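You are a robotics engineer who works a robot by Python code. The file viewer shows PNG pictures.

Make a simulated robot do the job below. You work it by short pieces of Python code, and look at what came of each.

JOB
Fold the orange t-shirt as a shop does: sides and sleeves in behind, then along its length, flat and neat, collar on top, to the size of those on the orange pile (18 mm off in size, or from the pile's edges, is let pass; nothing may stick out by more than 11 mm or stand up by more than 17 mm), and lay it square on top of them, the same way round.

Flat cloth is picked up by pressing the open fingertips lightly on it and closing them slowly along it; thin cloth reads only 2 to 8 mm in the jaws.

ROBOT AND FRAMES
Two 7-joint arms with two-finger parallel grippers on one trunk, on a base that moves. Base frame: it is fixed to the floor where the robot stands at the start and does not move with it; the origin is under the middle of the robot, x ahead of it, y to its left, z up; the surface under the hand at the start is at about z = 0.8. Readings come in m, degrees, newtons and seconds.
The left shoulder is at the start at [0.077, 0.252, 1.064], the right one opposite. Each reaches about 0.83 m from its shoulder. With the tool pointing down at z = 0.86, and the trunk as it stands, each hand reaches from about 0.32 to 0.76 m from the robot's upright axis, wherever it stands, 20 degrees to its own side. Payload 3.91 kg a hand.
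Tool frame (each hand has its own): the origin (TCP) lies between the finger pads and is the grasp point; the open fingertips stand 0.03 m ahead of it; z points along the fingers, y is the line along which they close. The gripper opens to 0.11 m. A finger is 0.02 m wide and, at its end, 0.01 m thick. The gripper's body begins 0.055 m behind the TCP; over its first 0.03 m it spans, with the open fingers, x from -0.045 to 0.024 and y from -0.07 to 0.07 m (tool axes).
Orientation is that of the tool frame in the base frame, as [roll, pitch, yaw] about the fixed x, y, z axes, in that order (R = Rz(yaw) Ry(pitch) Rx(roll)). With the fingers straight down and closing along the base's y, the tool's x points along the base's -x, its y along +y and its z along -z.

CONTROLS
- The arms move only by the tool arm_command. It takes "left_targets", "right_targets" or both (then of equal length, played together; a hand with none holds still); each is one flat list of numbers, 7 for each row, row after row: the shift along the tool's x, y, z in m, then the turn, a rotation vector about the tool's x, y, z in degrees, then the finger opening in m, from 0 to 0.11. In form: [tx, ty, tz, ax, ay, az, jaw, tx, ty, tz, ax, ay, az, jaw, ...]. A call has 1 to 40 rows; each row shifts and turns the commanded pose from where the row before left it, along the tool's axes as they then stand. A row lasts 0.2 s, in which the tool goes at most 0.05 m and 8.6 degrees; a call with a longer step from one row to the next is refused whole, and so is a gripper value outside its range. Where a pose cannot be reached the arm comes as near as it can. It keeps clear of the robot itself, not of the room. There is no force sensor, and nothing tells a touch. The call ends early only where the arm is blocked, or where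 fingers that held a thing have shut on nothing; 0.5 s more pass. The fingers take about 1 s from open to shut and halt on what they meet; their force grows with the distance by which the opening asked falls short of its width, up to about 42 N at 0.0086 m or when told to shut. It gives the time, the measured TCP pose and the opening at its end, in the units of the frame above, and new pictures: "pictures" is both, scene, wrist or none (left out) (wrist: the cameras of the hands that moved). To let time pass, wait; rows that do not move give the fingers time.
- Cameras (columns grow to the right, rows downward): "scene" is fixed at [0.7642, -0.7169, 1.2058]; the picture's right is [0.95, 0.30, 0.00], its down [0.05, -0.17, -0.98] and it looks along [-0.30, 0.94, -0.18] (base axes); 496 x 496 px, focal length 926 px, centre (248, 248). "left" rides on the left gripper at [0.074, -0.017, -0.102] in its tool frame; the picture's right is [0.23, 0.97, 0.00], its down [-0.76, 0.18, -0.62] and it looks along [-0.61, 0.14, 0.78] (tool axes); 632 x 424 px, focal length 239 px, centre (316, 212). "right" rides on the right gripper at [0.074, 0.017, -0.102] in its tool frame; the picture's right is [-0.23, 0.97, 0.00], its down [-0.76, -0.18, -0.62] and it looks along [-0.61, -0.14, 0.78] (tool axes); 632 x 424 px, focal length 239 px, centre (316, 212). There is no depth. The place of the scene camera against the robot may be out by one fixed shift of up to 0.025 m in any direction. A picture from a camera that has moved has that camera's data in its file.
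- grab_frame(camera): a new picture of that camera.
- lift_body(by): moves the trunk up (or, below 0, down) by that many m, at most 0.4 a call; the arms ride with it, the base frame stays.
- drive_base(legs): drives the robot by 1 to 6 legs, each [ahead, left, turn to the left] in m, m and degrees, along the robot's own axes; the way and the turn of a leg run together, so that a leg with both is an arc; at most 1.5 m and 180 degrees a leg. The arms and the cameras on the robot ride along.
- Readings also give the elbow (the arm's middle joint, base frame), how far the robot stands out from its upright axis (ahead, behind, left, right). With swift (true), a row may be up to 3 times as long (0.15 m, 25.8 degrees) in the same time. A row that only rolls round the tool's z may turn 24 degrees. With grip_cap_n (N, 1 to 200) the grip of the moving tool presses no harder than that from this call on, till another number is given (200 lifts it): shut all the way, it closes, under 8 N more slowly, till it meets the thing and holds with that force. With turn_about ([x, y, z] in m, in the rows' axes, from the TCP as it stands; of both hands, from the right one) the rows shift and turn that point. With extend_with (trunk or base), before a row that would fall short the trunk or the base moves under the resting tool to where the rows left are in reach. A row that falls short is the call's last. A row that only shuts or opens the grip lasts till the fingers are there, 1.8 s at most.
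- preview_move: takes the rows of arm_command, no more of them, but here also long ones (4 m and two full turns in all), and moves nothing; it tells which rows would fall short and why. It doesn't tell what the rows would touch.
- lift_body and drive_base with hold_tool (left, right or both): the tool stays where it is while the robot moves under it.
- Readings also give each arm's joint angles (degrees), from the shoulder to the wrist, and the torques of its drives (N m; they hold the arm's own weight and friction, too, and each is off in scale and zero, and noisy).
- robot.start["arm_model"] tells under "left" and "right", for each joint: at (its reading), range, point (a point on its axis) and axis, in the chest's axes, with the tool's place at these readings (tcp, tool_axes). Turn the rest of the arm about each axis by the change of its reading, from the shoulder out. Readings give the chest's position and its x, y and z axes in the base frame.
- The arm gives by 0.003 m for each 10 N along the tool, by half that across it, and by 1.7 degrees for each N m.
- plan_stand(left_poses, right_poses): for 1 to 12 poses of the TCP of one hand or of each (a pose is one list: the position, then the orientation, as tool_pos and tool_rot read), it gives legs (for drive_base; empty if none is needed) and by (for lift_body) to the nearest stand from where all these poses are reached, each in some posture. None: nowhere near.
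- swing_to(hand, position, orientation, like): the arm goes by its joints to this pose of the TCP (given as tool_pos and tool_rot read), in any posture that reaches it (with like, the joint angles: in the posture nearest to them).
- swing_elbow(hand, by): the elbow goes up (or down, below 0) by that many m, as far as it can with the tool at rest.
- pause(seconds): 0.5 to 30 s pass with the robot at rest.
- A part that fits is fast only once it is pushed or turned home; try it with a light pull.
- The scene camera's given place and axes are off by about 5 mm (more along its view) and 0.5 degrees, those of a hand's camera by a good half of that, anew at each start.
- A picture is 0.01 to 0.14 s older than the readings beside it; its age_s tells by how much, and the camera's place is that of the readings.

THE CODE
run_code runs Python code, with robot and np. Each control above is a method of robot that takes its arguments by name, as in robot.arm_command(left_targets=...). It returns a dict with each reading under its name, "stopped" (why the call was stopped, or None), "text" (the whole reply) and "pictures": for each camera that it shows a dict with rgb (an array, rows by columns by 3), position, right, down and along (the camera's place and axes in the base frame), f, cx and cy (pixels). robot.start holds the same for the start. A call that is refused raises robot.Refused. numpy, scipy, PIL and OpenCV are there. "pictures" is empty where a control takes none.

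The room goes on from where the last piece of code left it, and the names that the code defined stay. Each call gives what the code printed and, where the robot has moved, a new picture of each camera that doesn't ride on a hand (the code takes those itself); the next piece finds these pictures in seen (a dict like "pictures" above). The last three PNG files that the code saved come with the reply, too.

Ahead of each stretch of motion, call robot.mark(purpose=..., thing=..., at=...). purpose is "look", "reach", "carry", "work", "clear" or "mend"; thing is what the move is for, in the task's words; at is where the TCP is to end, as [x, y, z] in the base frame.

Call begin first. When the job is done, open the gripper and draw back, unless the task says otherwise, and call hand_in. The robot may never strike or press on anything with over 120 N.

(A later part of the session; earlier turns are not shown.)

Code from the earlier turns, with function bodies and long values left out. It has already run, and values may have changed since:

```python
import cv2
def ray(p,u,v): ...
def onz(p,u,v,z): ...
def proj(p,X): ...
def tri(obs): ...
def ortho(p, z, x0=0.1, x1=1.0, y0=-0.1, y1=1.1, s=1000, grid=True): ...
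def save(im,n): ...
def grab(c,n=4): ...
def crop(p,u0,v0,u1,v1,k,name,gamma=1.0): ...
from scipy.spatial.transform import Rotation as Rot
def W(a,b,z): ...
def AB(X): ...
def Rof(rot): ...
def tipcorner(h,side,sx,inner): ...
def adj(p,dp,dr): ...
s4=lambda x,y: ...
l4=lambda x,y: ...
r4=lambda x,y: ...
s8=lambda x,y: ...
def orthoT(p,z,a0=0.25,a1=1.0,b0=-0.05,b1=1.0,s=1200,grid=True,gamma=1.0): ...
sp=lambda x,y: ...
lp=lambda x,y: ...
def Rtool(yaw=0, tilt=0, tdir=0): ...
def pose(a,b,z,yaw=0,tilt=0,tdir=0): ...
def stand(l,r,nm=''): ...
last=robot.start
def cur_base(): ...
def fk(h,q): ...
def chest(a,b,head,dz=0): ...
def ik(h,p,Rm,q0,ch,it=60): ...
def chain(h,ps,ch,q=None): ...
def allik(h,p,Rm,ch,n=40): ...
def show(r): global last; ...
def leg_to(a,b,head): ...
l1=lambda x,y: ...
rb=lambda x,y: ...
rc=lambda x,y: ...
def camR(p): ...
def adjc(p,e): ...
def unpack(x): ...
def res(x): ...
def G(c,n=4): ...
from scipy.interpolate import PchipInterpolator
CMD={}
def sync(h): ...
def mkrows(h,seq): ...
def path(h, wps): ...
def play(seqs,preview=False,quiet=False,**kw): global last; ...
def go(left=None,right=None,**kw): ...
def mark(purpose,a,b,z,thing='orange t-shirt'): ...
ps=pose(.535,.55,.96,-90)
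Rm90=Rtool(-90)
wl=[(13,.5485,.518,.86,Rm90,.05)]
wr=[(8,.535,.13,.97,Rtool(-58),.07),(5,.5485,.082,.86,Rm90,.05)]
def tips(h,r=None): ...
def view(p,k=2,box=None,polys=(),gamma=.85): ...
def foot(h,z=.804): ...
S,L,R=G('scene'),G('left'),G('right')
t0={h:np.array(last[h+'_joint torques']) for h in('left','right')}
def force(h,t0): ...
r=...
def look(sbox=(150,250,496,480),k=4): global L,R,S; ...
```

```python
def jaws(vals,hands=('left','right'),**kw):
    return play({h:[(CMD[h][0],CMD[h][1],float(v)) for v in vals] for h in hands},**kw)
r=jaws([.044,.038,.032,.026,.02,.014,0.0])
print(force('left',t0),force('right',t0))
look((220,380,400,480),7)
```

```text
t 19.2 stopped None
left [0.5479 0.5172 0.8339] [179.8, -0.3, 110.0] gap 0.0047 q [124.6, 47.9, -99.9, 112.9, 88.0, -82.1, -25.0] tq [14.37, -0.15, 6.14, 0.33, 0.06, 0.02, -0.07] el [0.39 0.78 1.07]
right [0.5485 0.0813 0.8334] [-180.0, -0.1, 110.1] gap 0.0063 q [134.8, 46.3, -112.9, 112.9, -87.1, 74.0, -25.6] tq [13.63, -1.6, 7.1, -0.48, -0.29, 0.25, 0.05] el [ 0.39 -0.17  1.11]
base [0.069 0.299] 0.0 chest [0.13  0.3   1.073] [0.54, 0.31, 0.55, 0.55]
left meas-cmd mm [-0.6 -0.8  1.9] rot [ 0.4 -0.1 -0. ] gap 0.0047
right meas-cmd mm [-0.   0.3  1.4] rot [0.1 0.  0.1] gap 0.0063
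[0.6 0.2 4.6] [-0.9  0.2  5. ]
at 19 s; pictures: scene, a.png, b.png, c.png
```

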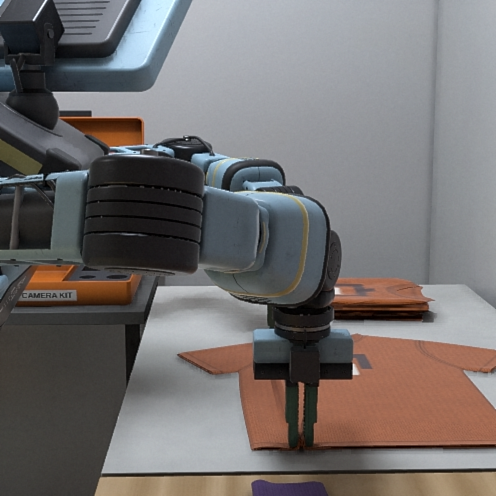

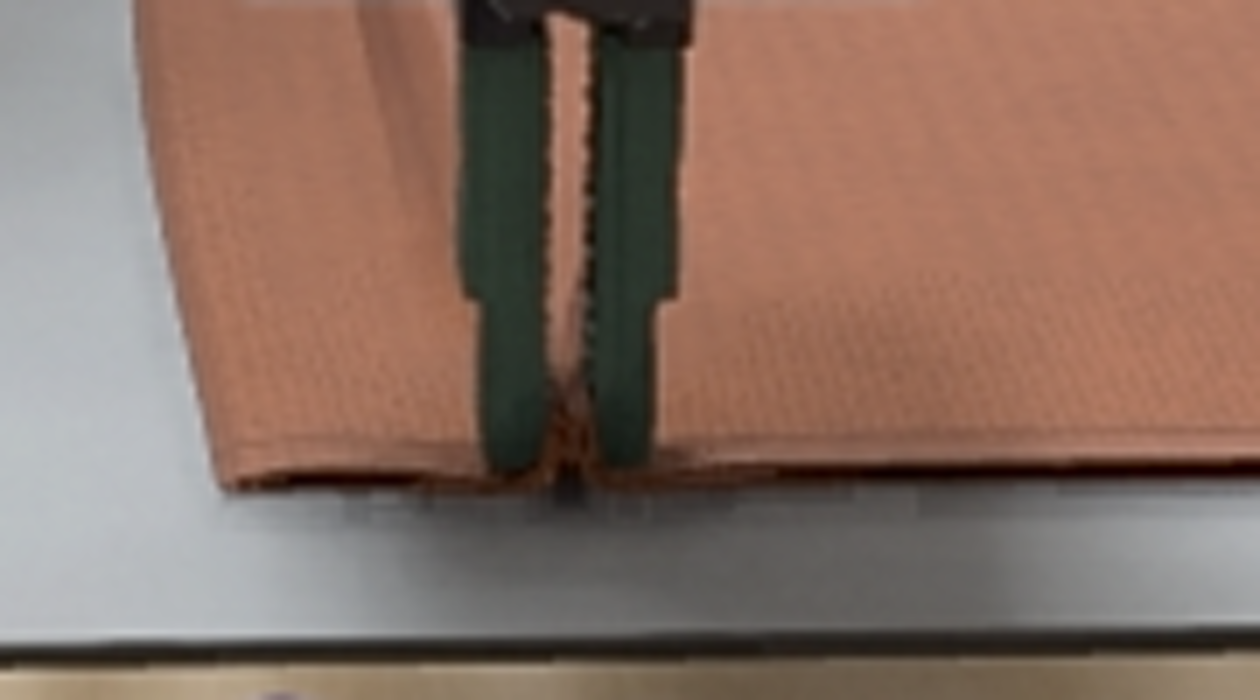

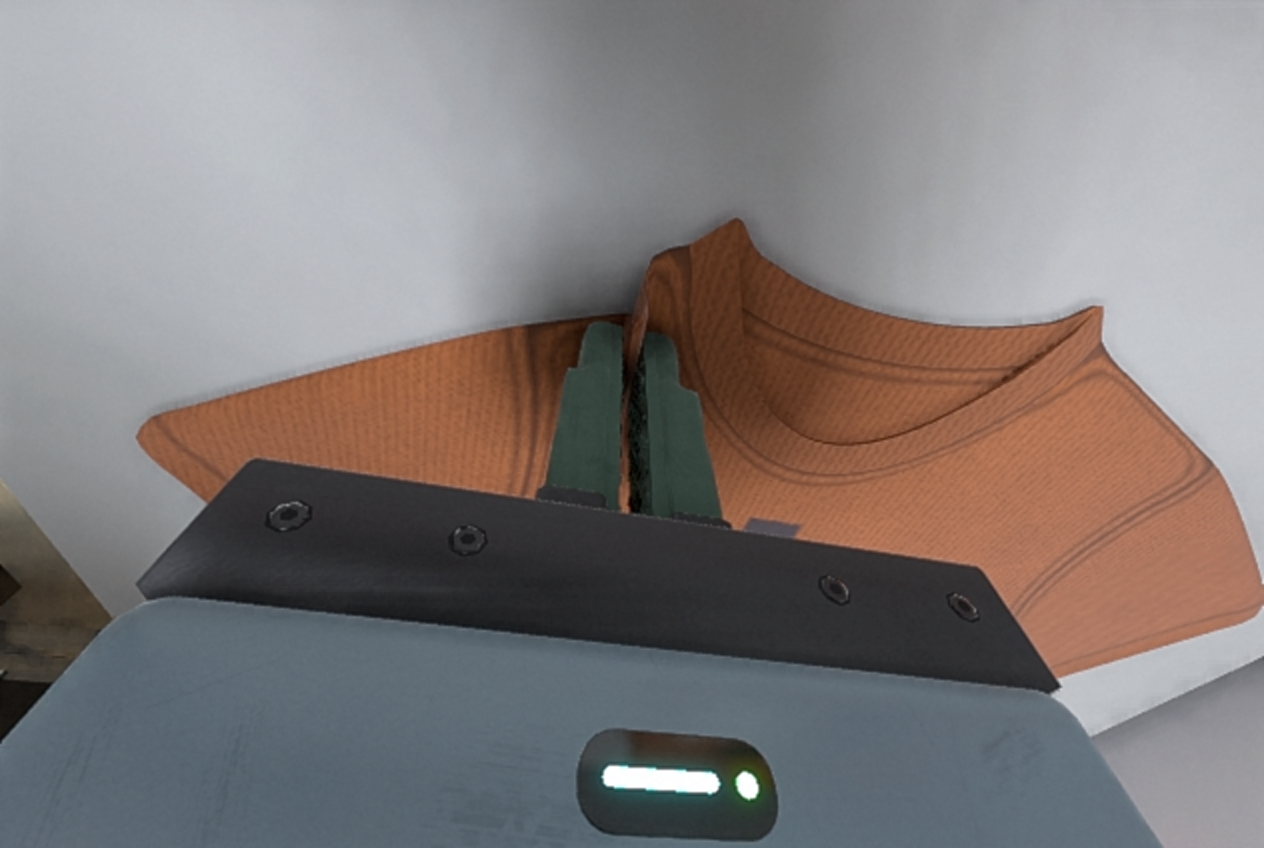

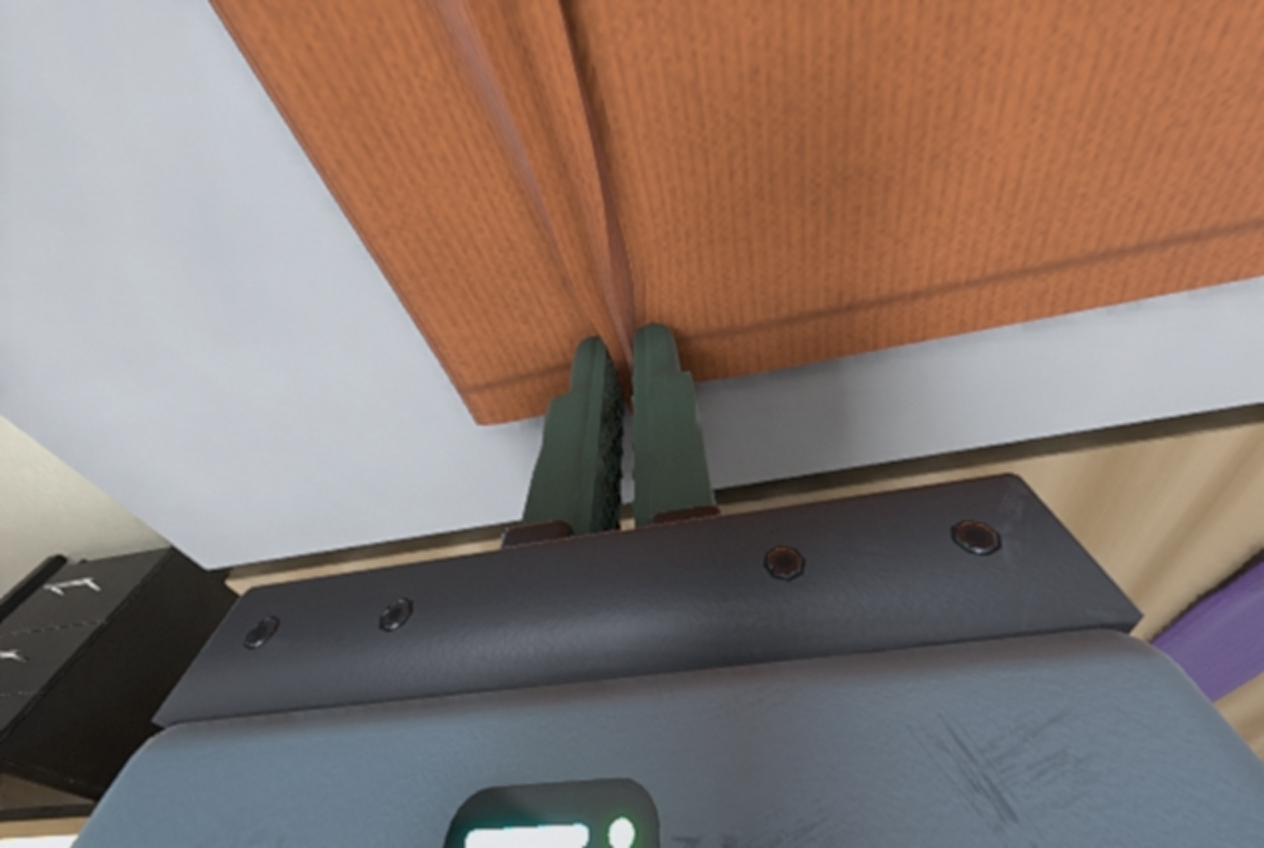

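```python
def both(wps,bl=.519,br=.080):
    return [(n,a,bl,z,Rm,j) for n,a,z,Rm,j in wps],[(n,a,br,z,Rm,j) for n,a,z,Rm,j in wps]
for aTop,tl in((.37,0),(.37,15),(.40,15),(.43,15),(.46,10)):
    w=[(5,.52,.95,Rm90,0),(9,aTop,1.205,Rtool(-90,tl),0),(18,aTop+.40,.845,Rm90,0)]
    print(aTop,tl);go(*both(w),preview=True)
```

```text
0.37 0
left_targets 32 max step 0.068 0.0
right_targets 32 max step 0.068 0.0
every row is in reach
0.37 15
left_targets 32 max step 0.068 1.7
right_targets 32 max step 0.068 1.7
left hand would fall short: row 13, 14, 15, 16 (row 13: the arm would meet the robot's body; short by 0.009 m and 1.0 degrees; another posture of the arm reaches the last pose; with extend_with the robot looks for a place from which the rows are in reach)
0.4 15
left_targets 32 max step 0.067 1.7
right_targets 32 max step 0.067 1.7
left hand would fall short: row 32 (row 32: the arm is stretched; short by 0.015 m and 0.0 degrees; the last pose is in reach with the trunk moved by -0.1 m; with extend_with the robot looks for a place from which the rows are in reach)
right hand would fall short: row 32 (row 32: the arm is stretched; short by 0.014 m and 0.0 degrees; the last pose is in reach with the trunk moved by -0.1 m; with extend_with the robot looks for a place from which the rows are in reach)
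0.43 15
left_targets 32 max step 0.065 1.7
right_targets 32 max step 0.065 1.7
left hand would fall short: row 32 (row 32: the arm is stretched; short by 0.059 m and 0.0 degrees; no clear posture reaches the last pose from here; it does with the base 0.1 m ahead and 0.0 to the left; it does with the tool turned by [10.0, -28.0, 0.0] degrees about the base axes; with extend_with the robot looks for a place from which the rows are in reach)
right hand would fall short: row 32 (row 32: the arm is stretched; short by 0.058 m and 0.0 degrees; no clear posture reaches the last pose from here; it does with the base 0.1 m ahead and 0.0 to the left; it does with the tool turned by [10.0, -28.0, 0.0] degrees about the base axes; with extend_with the robot looks for a place from which the rows are in reach)
0.46 10
left_targets 32 max step 0.064 1.1
right_targets 32 max step 0.064 1.1
left hand would fall short: row 31, 32 (row 31: the arm is stretched; short by 0.044 m and 0.0 degrees; no clear posture reaches the last pose from here; it does with the base 0.1 m ahead and 0.0 to the left and the trunk moved by -0.15; with extend_with the robot looks for a place from which the rows are in reach)
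right hand would fall short: row 31, 32 (row 31: the arm is stretched; short by 0.044 m and 0.0 degrees; no clear posture reaches the last pose from here; it does with the base 0.1 m ahead and 0.0 to the left and the trunk moved by -0.15; with extend_with the robot looks for a place from which the rows are in reach)
at 19 s; pictures: scene
```

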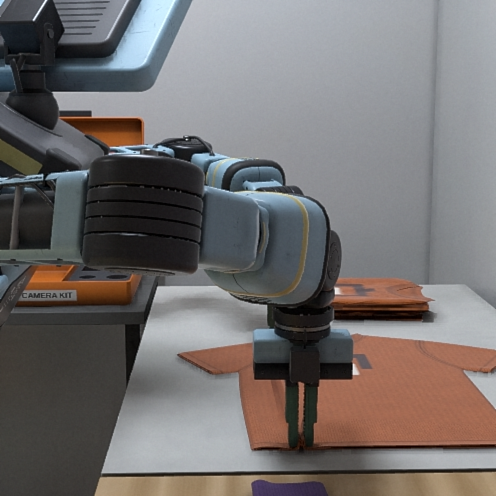

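```python
mark('work',.38,.08,1.21)
r=go(*both([(3,.545,.87,Rm90,0),(6,.49,1.03,Rm90,0)]))
look((100,150,496,480),3)
```

```text
t 21.5 stopped None
left [0.489  0.5185 1.0302] [179.8, -0.5, 109.9] gap 0.0045 q [144.6, 50.8, -87.4, 119.1, 112.0, -100.6, -19.6] tq [14.34, -2.14, 6.94, -2.62, 0.08, -0.26, -0.05] el [0.36 0.79 1.15]
right [0.4899 0.0795 1.0301] [179.8, 0.1, 110.0] gap 0.0063 q [153.0, 51.1, -97.5, 119.1, -65.3, 95.2, -22.1] tq [12.26, -3.34, 7.37, -2.74, -0.06, 0.46, 0.01] el [ 0.35 -0.19  1.18]
base [0.069 0.299] 0.0 chest [0.13  0.299 1.074] [0.48, 0.31, 0.56, 0.56]
left meas-cmd mm [-1.  -0.5  0.2] rot [ 0.5 -0.  -0.1] gap 0.0045
right meas-cmd mm [-0.1 -0.5  0.1] rot [-0.  -0.2  0. ] gap 0.0063
at 22 s; pictures: scene, a.png, b.png, c.png
```

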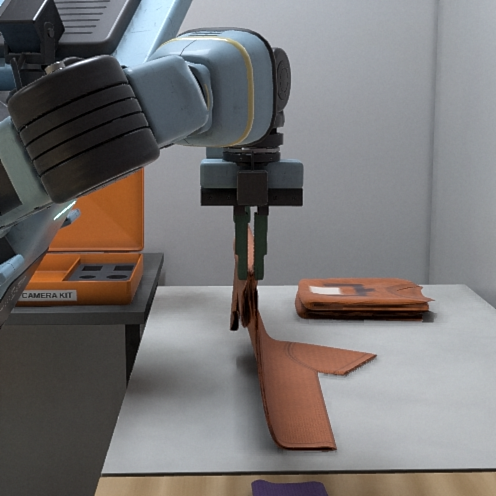

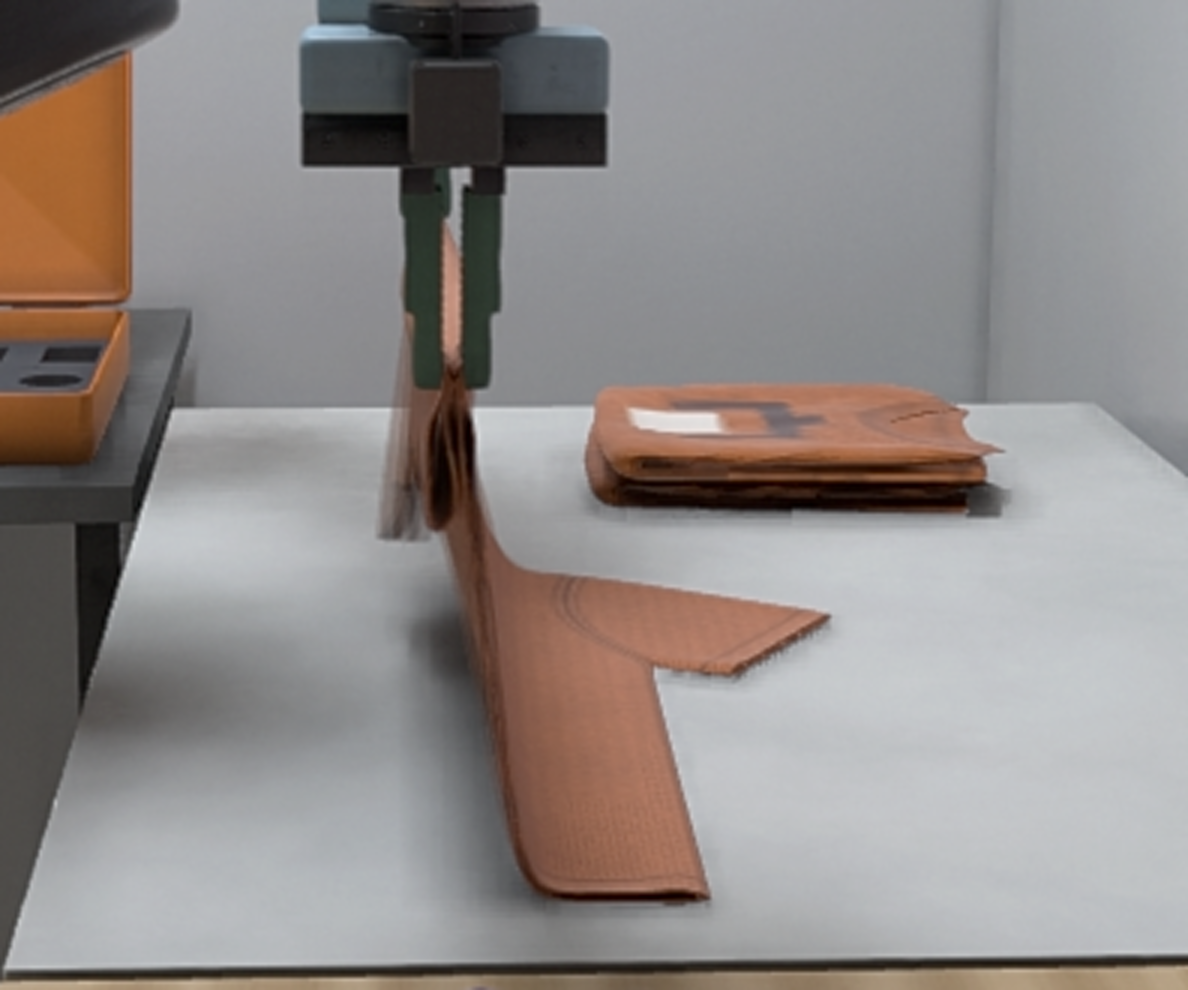

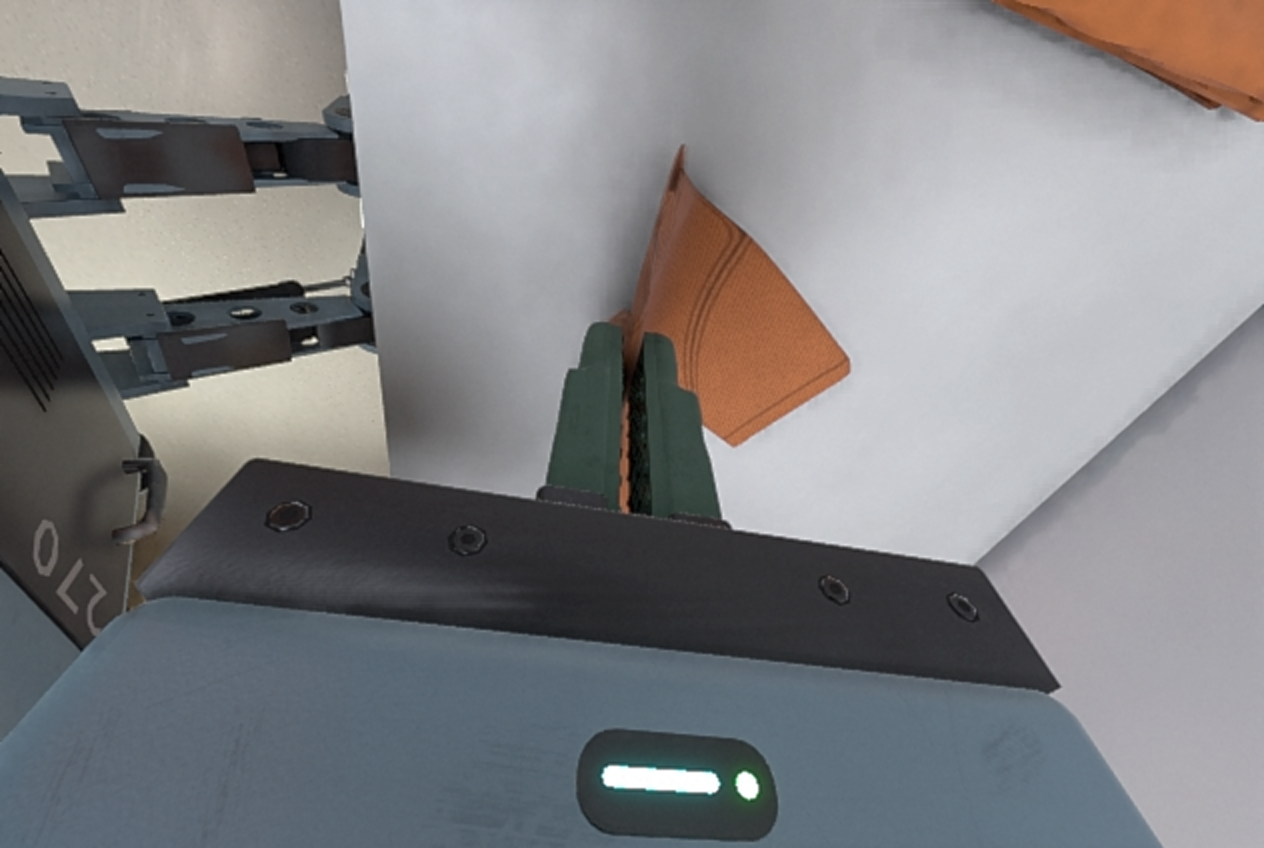

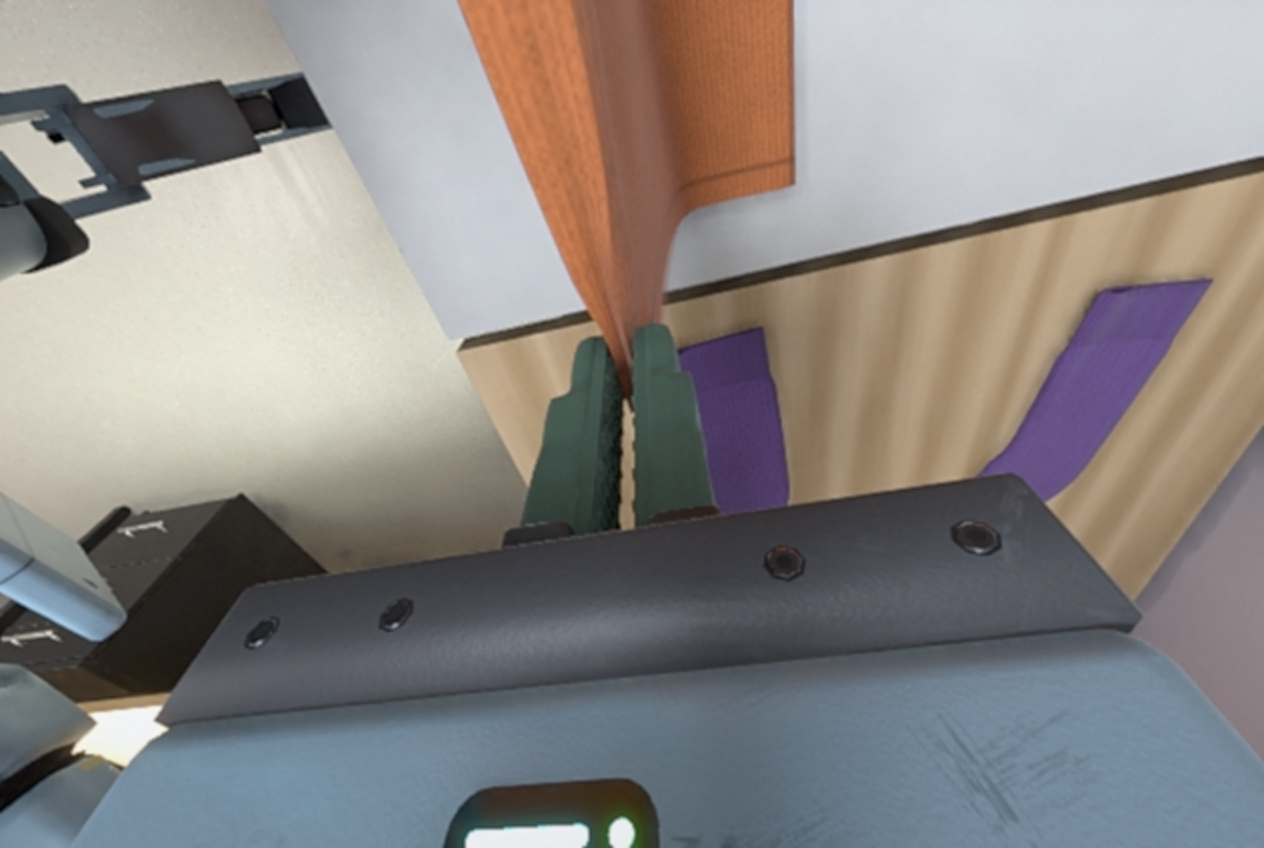

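```python
w=both([(8,.38,1.215,Rm90,0)])
o=go(*w,preview=True)
if 'every row' in o['text']:
    r=go(*w)
    S=G('scene',1);save(view(S,2),'a.png');L=G('left',1);R=G('right',1);save(view(L,2),'b.png');save(view(R,2),'c.png')
```

```text
left_targets 8 max step 0.027 0.0
right_targets 8 max step 0.027 0.0
left hand would fall short: row 8 (row 8: joint 1, 6 at its end (1 is at the shoulder); short by 0.004 m and 0.0 degrees; another posture of the arm reaches the last pose; with extend_with the robot looks for a place from which the rows are in reach)
right hand would fall short: row 8 (row 8: joint 1, 6 at its end (1 is at the shoulder); short by 0.004 m and 0.0 degrees; another posture of the arm reaches the last pose; with extend_with the robot looks for a place from which the rows are in reach)
at 23 s; pictures: scene
```

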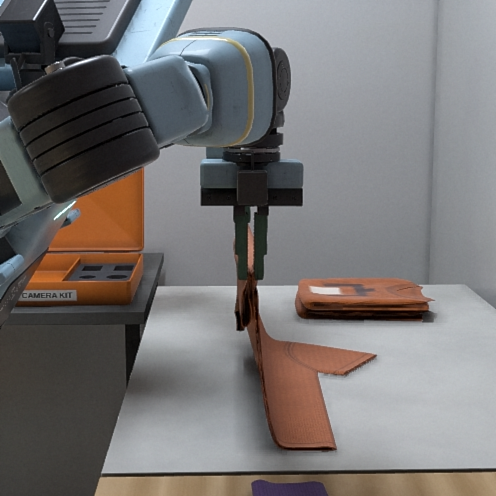

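```python
w=both([(8,.385,1.215,Rtool(-90,6),0)])
o=go(*w,preview=True)
if 'every row' in o['text']:
    r=go(*w)
    S=G('scene',1);save(view(S,2),'a.png');L=G('left',1);R=G('right',1);save(view(L,2),'b.png');save(view(R,2),'c.png')
```

```text
left_targets 8 max step 0.027 0.8
right_targets 8 max step 0.027 0.8
every row is in reach
t 25.3 stopped None
left [0.3844 0.5186 1.2147] [174.0, -0.1, 109.9] gap 0.0045 q [168.8, 47.7, -76.6, 112.7, 136.2, -115.3, -10.8] tq [10.18, -3.47, 4.44, -4.62, -0.06, -0.16, -0.03] el [0.31 0.78 1.25]
right [0.3843 0.0799 1.2146] [174.1, 0.0, 109.7] gap 0.0063 q [168.2, 47.9, -75.9, 112.8, -43.8, 115.7, -10.1] tq [8.45, -4.71, 4.67, -4.77, -0.19, 0.44, 0.01] el [ 0.31 -0.18  1.25]
base [0.069 0.299] 0.0 chest [0.13  0.3   1.074] [0.36, 0.31, 0.55, 0.55]
left meas-cmd mm [-0.6 -0.4 -0.3] rot [ 0.1  0.  -0.1] gap 0.0045
right meas-cmd mm [-0.7 -0.1 -0.4] rot [-0.   0.1 -0.3] gap 0.0063
at 26 s; pictures: scene, a.png, b.png, c.png
```

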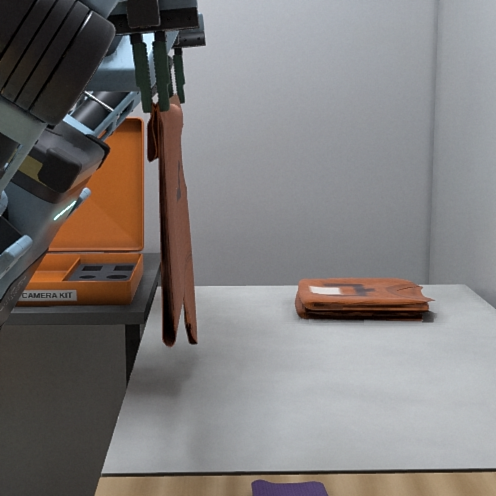

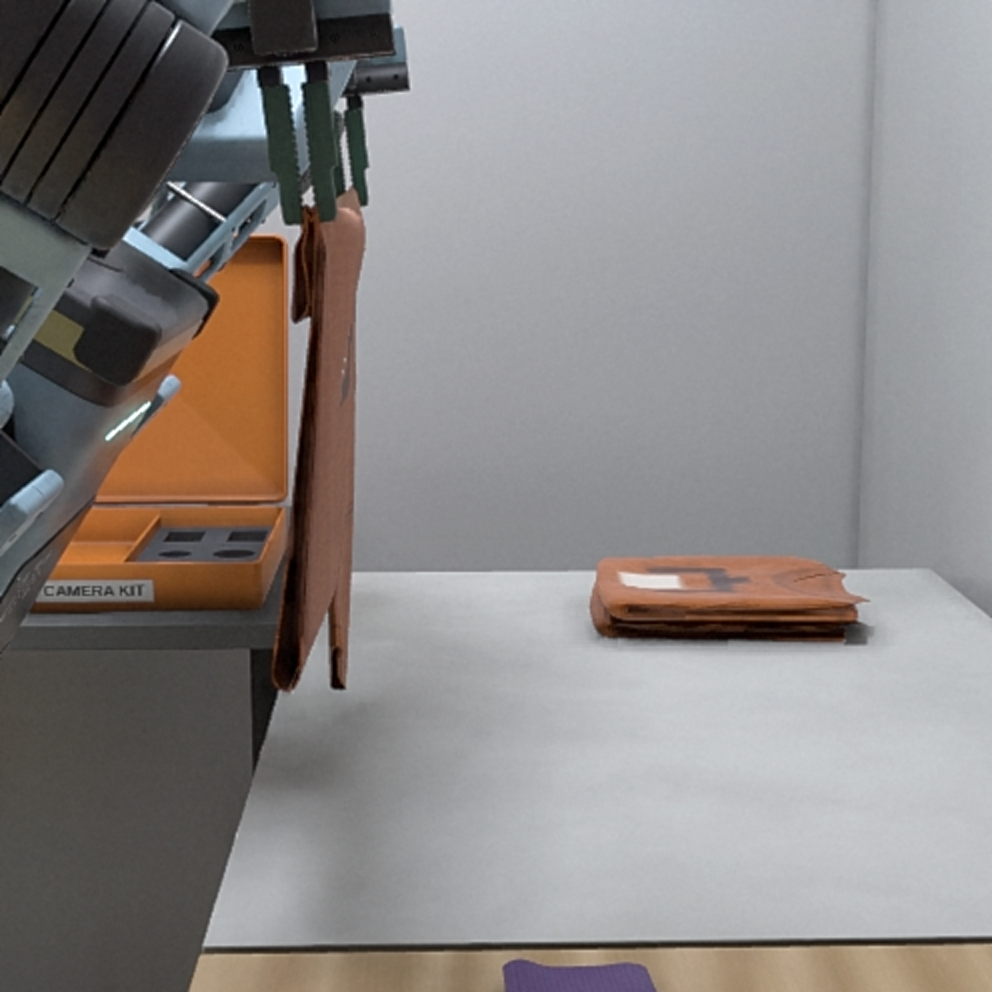

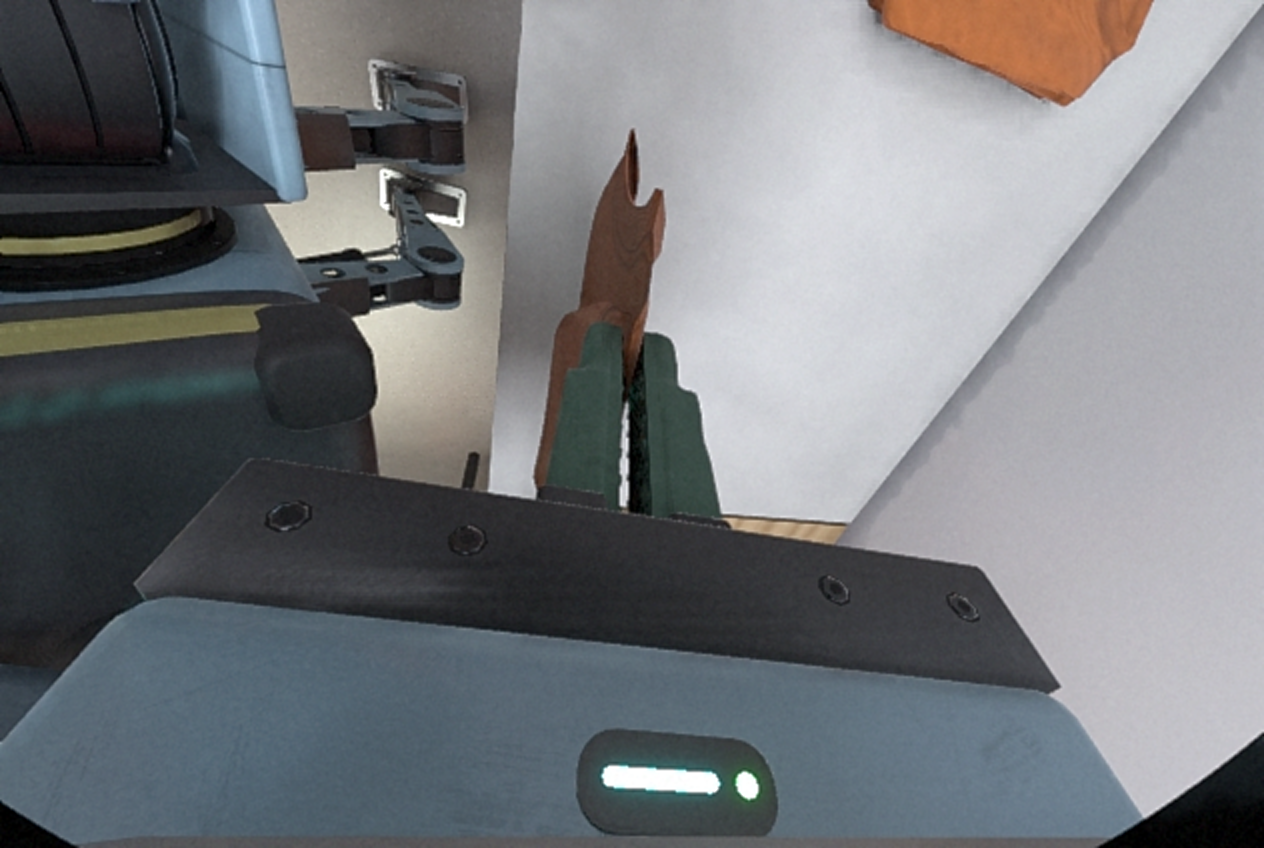

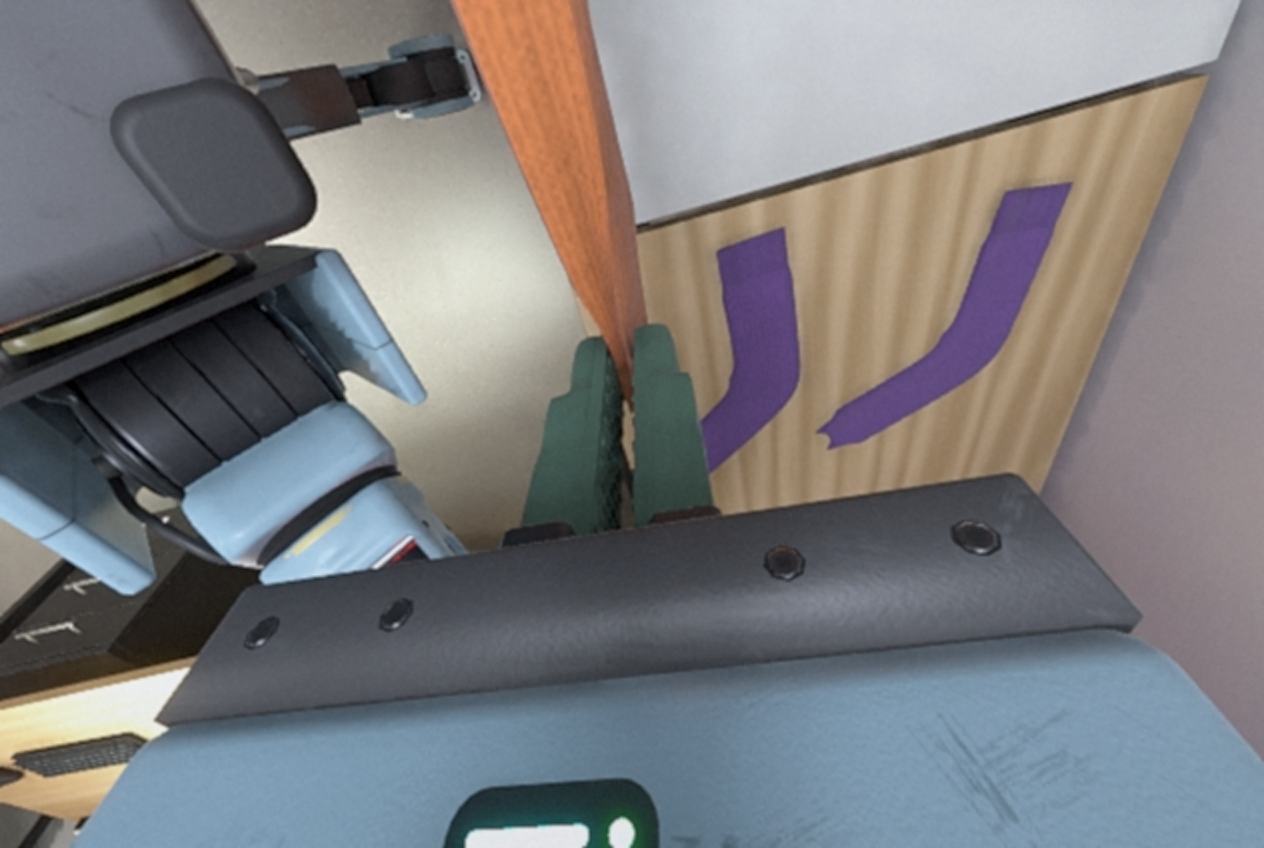

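```python
for i in range(5):
    p=robot.grab_frame(camera='scene');im=p['pictures']['scene']['rgb'].astype(int)
    row=im[335,130:260];m=np.where(row[:,0]-row[:,2]>25)[0]+130;print(p['text'][-40:],m.min(),m.max())
w=both([(5,.475,1.145,Rtool(-90,5),0),(9,.68,.955,Rtool(-90,2),0),(6,.778,.843,Rm90,0)])
o=go(*w,preview=True)
if 'every row' in o['text']:
    mark('work',.778,.08,.843)
    r=go(*w)
    look((100,250,496,480),3)
```

```text
taken 155 186
taken 155 186
taken 155 186
taken 155 186
taken 155 186
left_targets 20 max step 0.033 0.3
right_targets 20 max step 0.033 0.3
every row is in reach
t 32.6 stopped None
left [0.7774 0.5186 0.8428] [179.7, 0.1, 110.0] gap 0.0045 q [120.0, 12.4, -93.0, 32.2, 91.8, -86.1, -70.3] tq [23.71, 1.24, 3.41, -0.15, -0.22, 0.03, -0.03] el [0.48 0.59 1.05]
right [0.7776 0.08   0.8434] [179.7, -0.2, 110.2] gap 0.0063 q [120.6, 12.8, -95.2, 32.6, -86.0, 85.5, -70.4] tq [22.03, -0.3, 4.18, -0.1, -0.31, 0.23, 0.06] el [0.48 0.   1.05]
base [0.069 0.299] 0.0 chest [0.13  0.299 1.075] [0.76, 0.31, 0.36, 0.36]
left meas-cmd mm [-0.6 -0.4 -0.2] rot [ 0.  -0.3  0. ] gap 0.0045
right meas-cmd mm [-0.4 -0.   0.4] rot [ 0.3 -0.2  0.2] gap 0.0063
at 33 s; pictures: scene, a.png, b.png, c.png
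```

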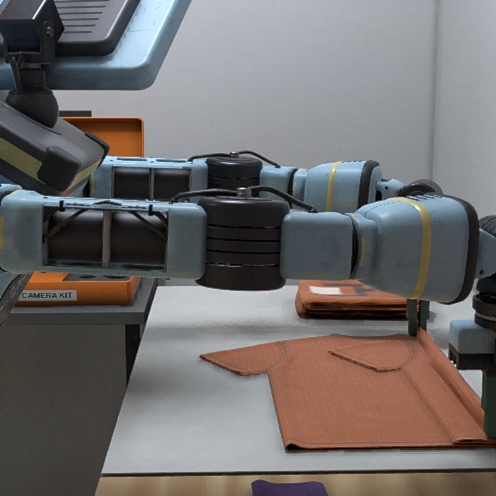

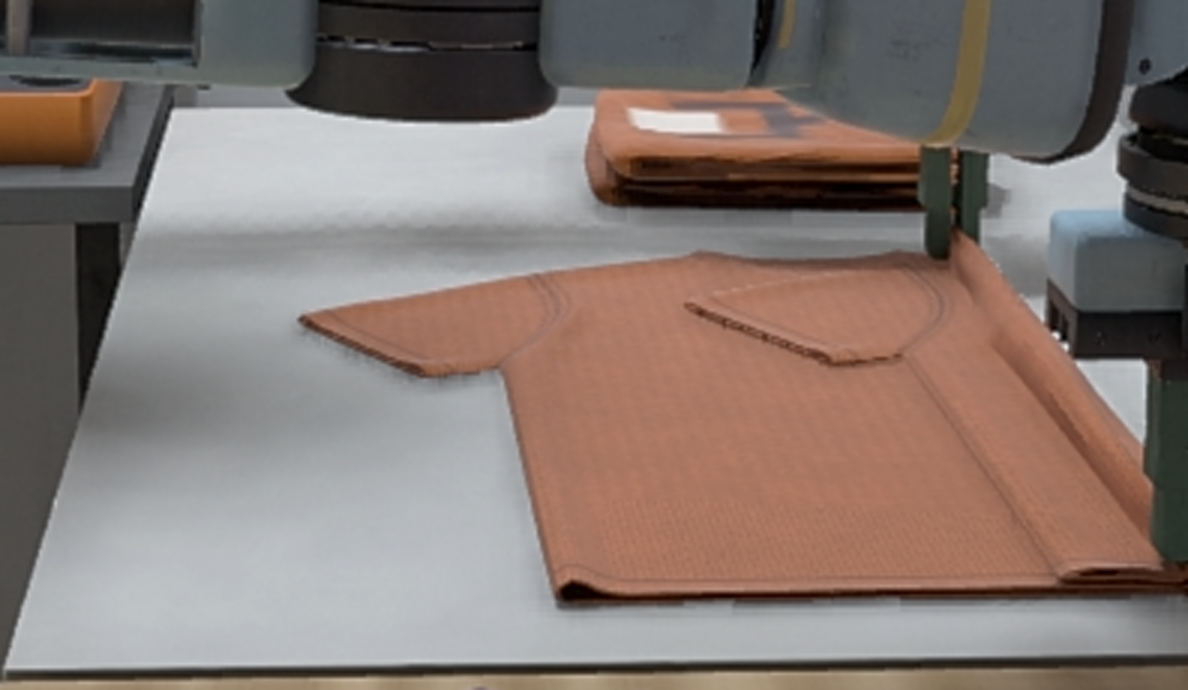

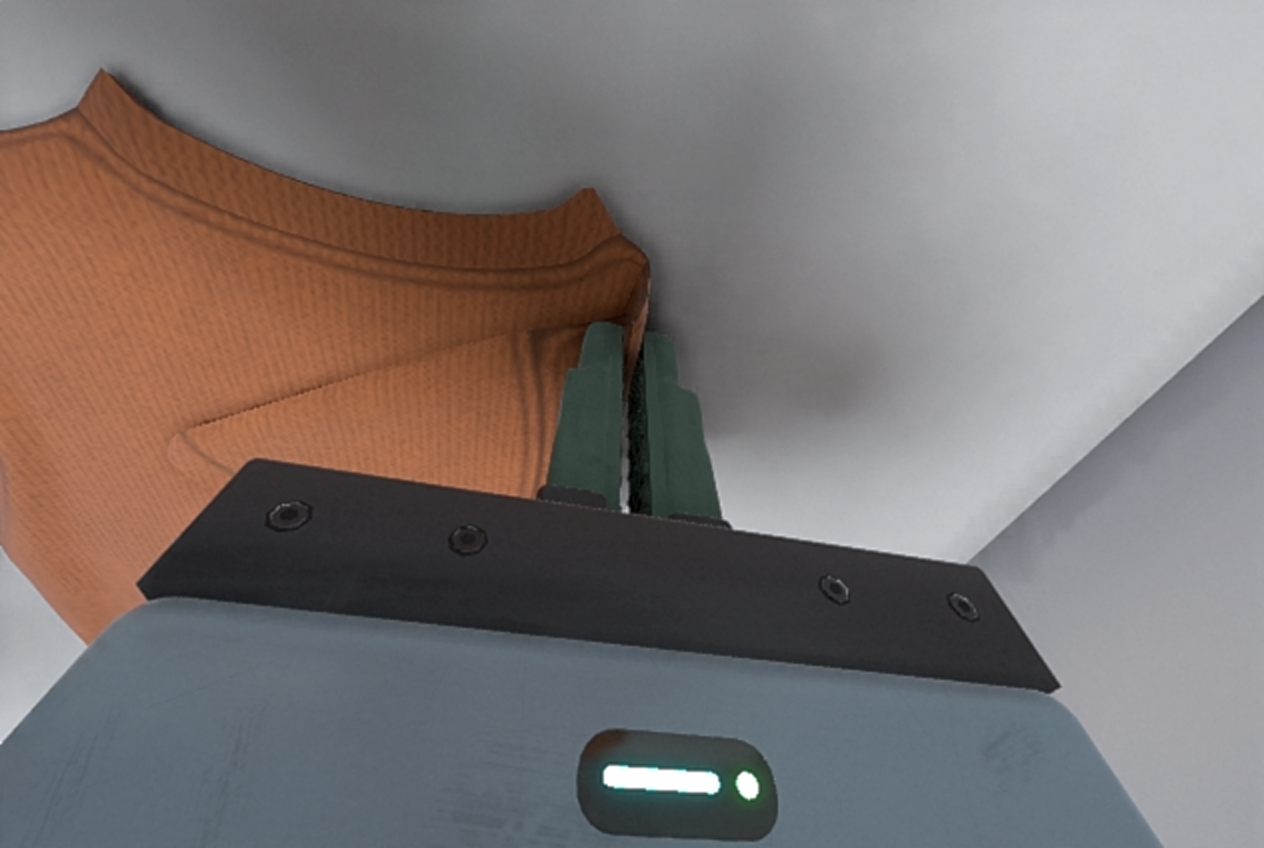

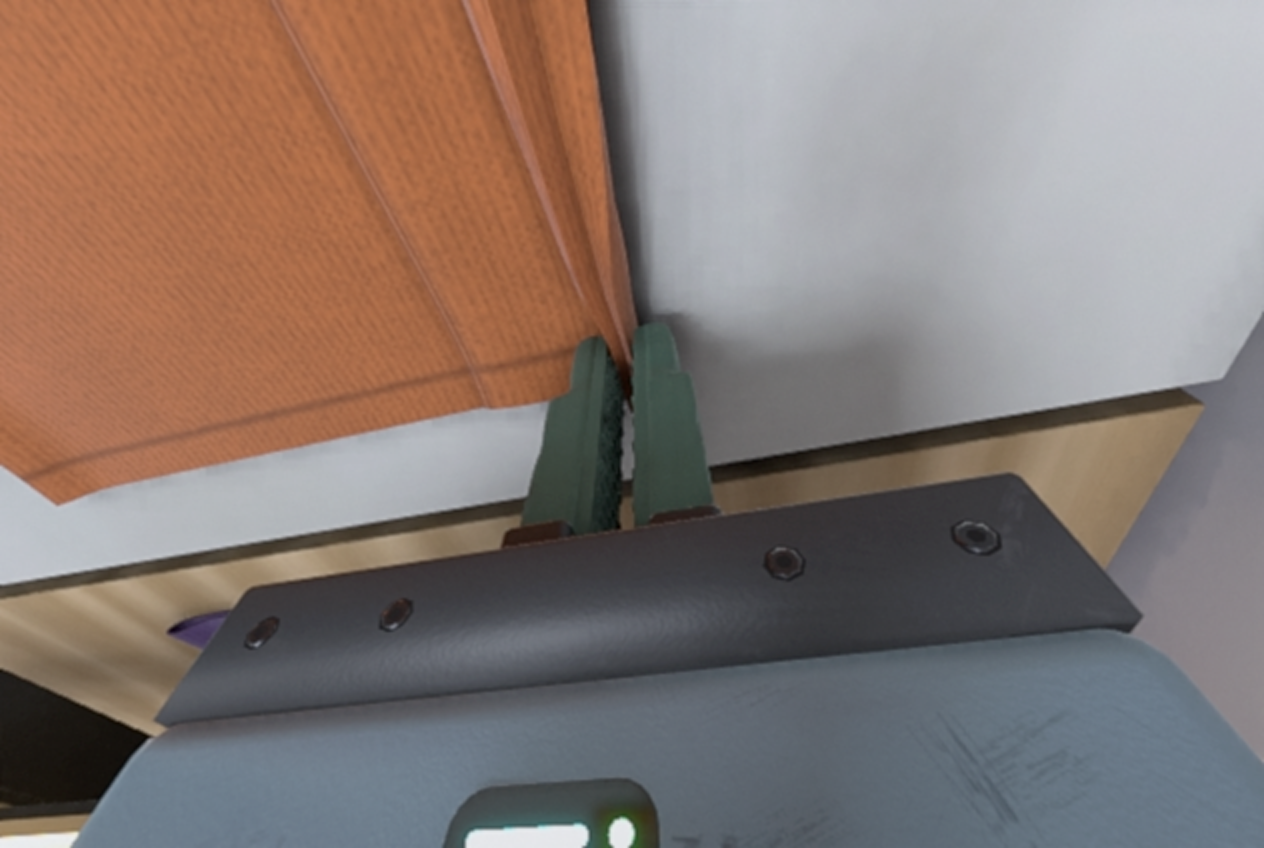

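```python
mark('clear',.76,.08,.90)
r=jaws([.035],quiet=True)
r=go(*both([(3,.775,.885,Rm90,.04)]),quiet=True)
mark('reach',.52,.08,.84)
r=go([(7,.60,.53,1.0,Rm90,.045)],[(7,.62,.12,1.0,Rm90,.045)])
S,L,R=G('scene'),G('left'),G('right')
save(view(S,3,(100,250,496,480)),'a.png')
save(orthoT(L,.806,.35,.9,0,.7,1600),'b.png');save(orthoT(R,.806,.35,.9,0,.7,1600),'c.png')
```

```text
left meas-cmd mm [-0.  -0.1 -0.2] rot [-0.   0.1 -0. ] gap 0.0345
right meas-cmd mm [-0.2 -0.2  0.2] rot [ 0.3 -0.2  0.2] gap 0.0352
left meas-cmd mm [-0.3 -0.1 -0.6] rot [ 0. -0. -0.] gap 0.04
right meas-cmd mm [-0.2 -0.1  0.6] rot [ 0.2 -0.3  0.2] gap 0.0403
t 36.2 stopped None
left [0.5995 0.5296 0.9986] [180.0, -0.4, 110.1] gap 0.046 q [136.7, 43.2, -88.7, 97.0, 101.7, -100.1, -35.1] tq [17.25, -1.45, 7.61, -1.34, 0.16, -0.18, -0.11] el [0.4  0.76 1.13]
right [0.6209 0.119  0.9987] [-180.0, 0.0, 110.1] gap 0.0432 q [138.3, 34.8, -92.0, 90.4, -76.6, 97.0, -33.9] tq [17.88, -1.88, 8.84, -1.28, 0.01, 0.38, 0.0] el [ 0.43 -0.12  1.14]
base [0.069 0.299] 0.0 chest [0.131 0.299 1.075] [0.61, 0.31, 0.52, 0.49]
left meas-cmd mm [-0.5 -0.4 -1.4] rot [0.4 0.1 0.1] gap 0.046
right meas-cmd mm [ 0.9 -1.  -1.3] rot [-0.   0.   0.1] gap 0.0432
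at 36 s; pictures: scene, a.png, b.png, c.png
```

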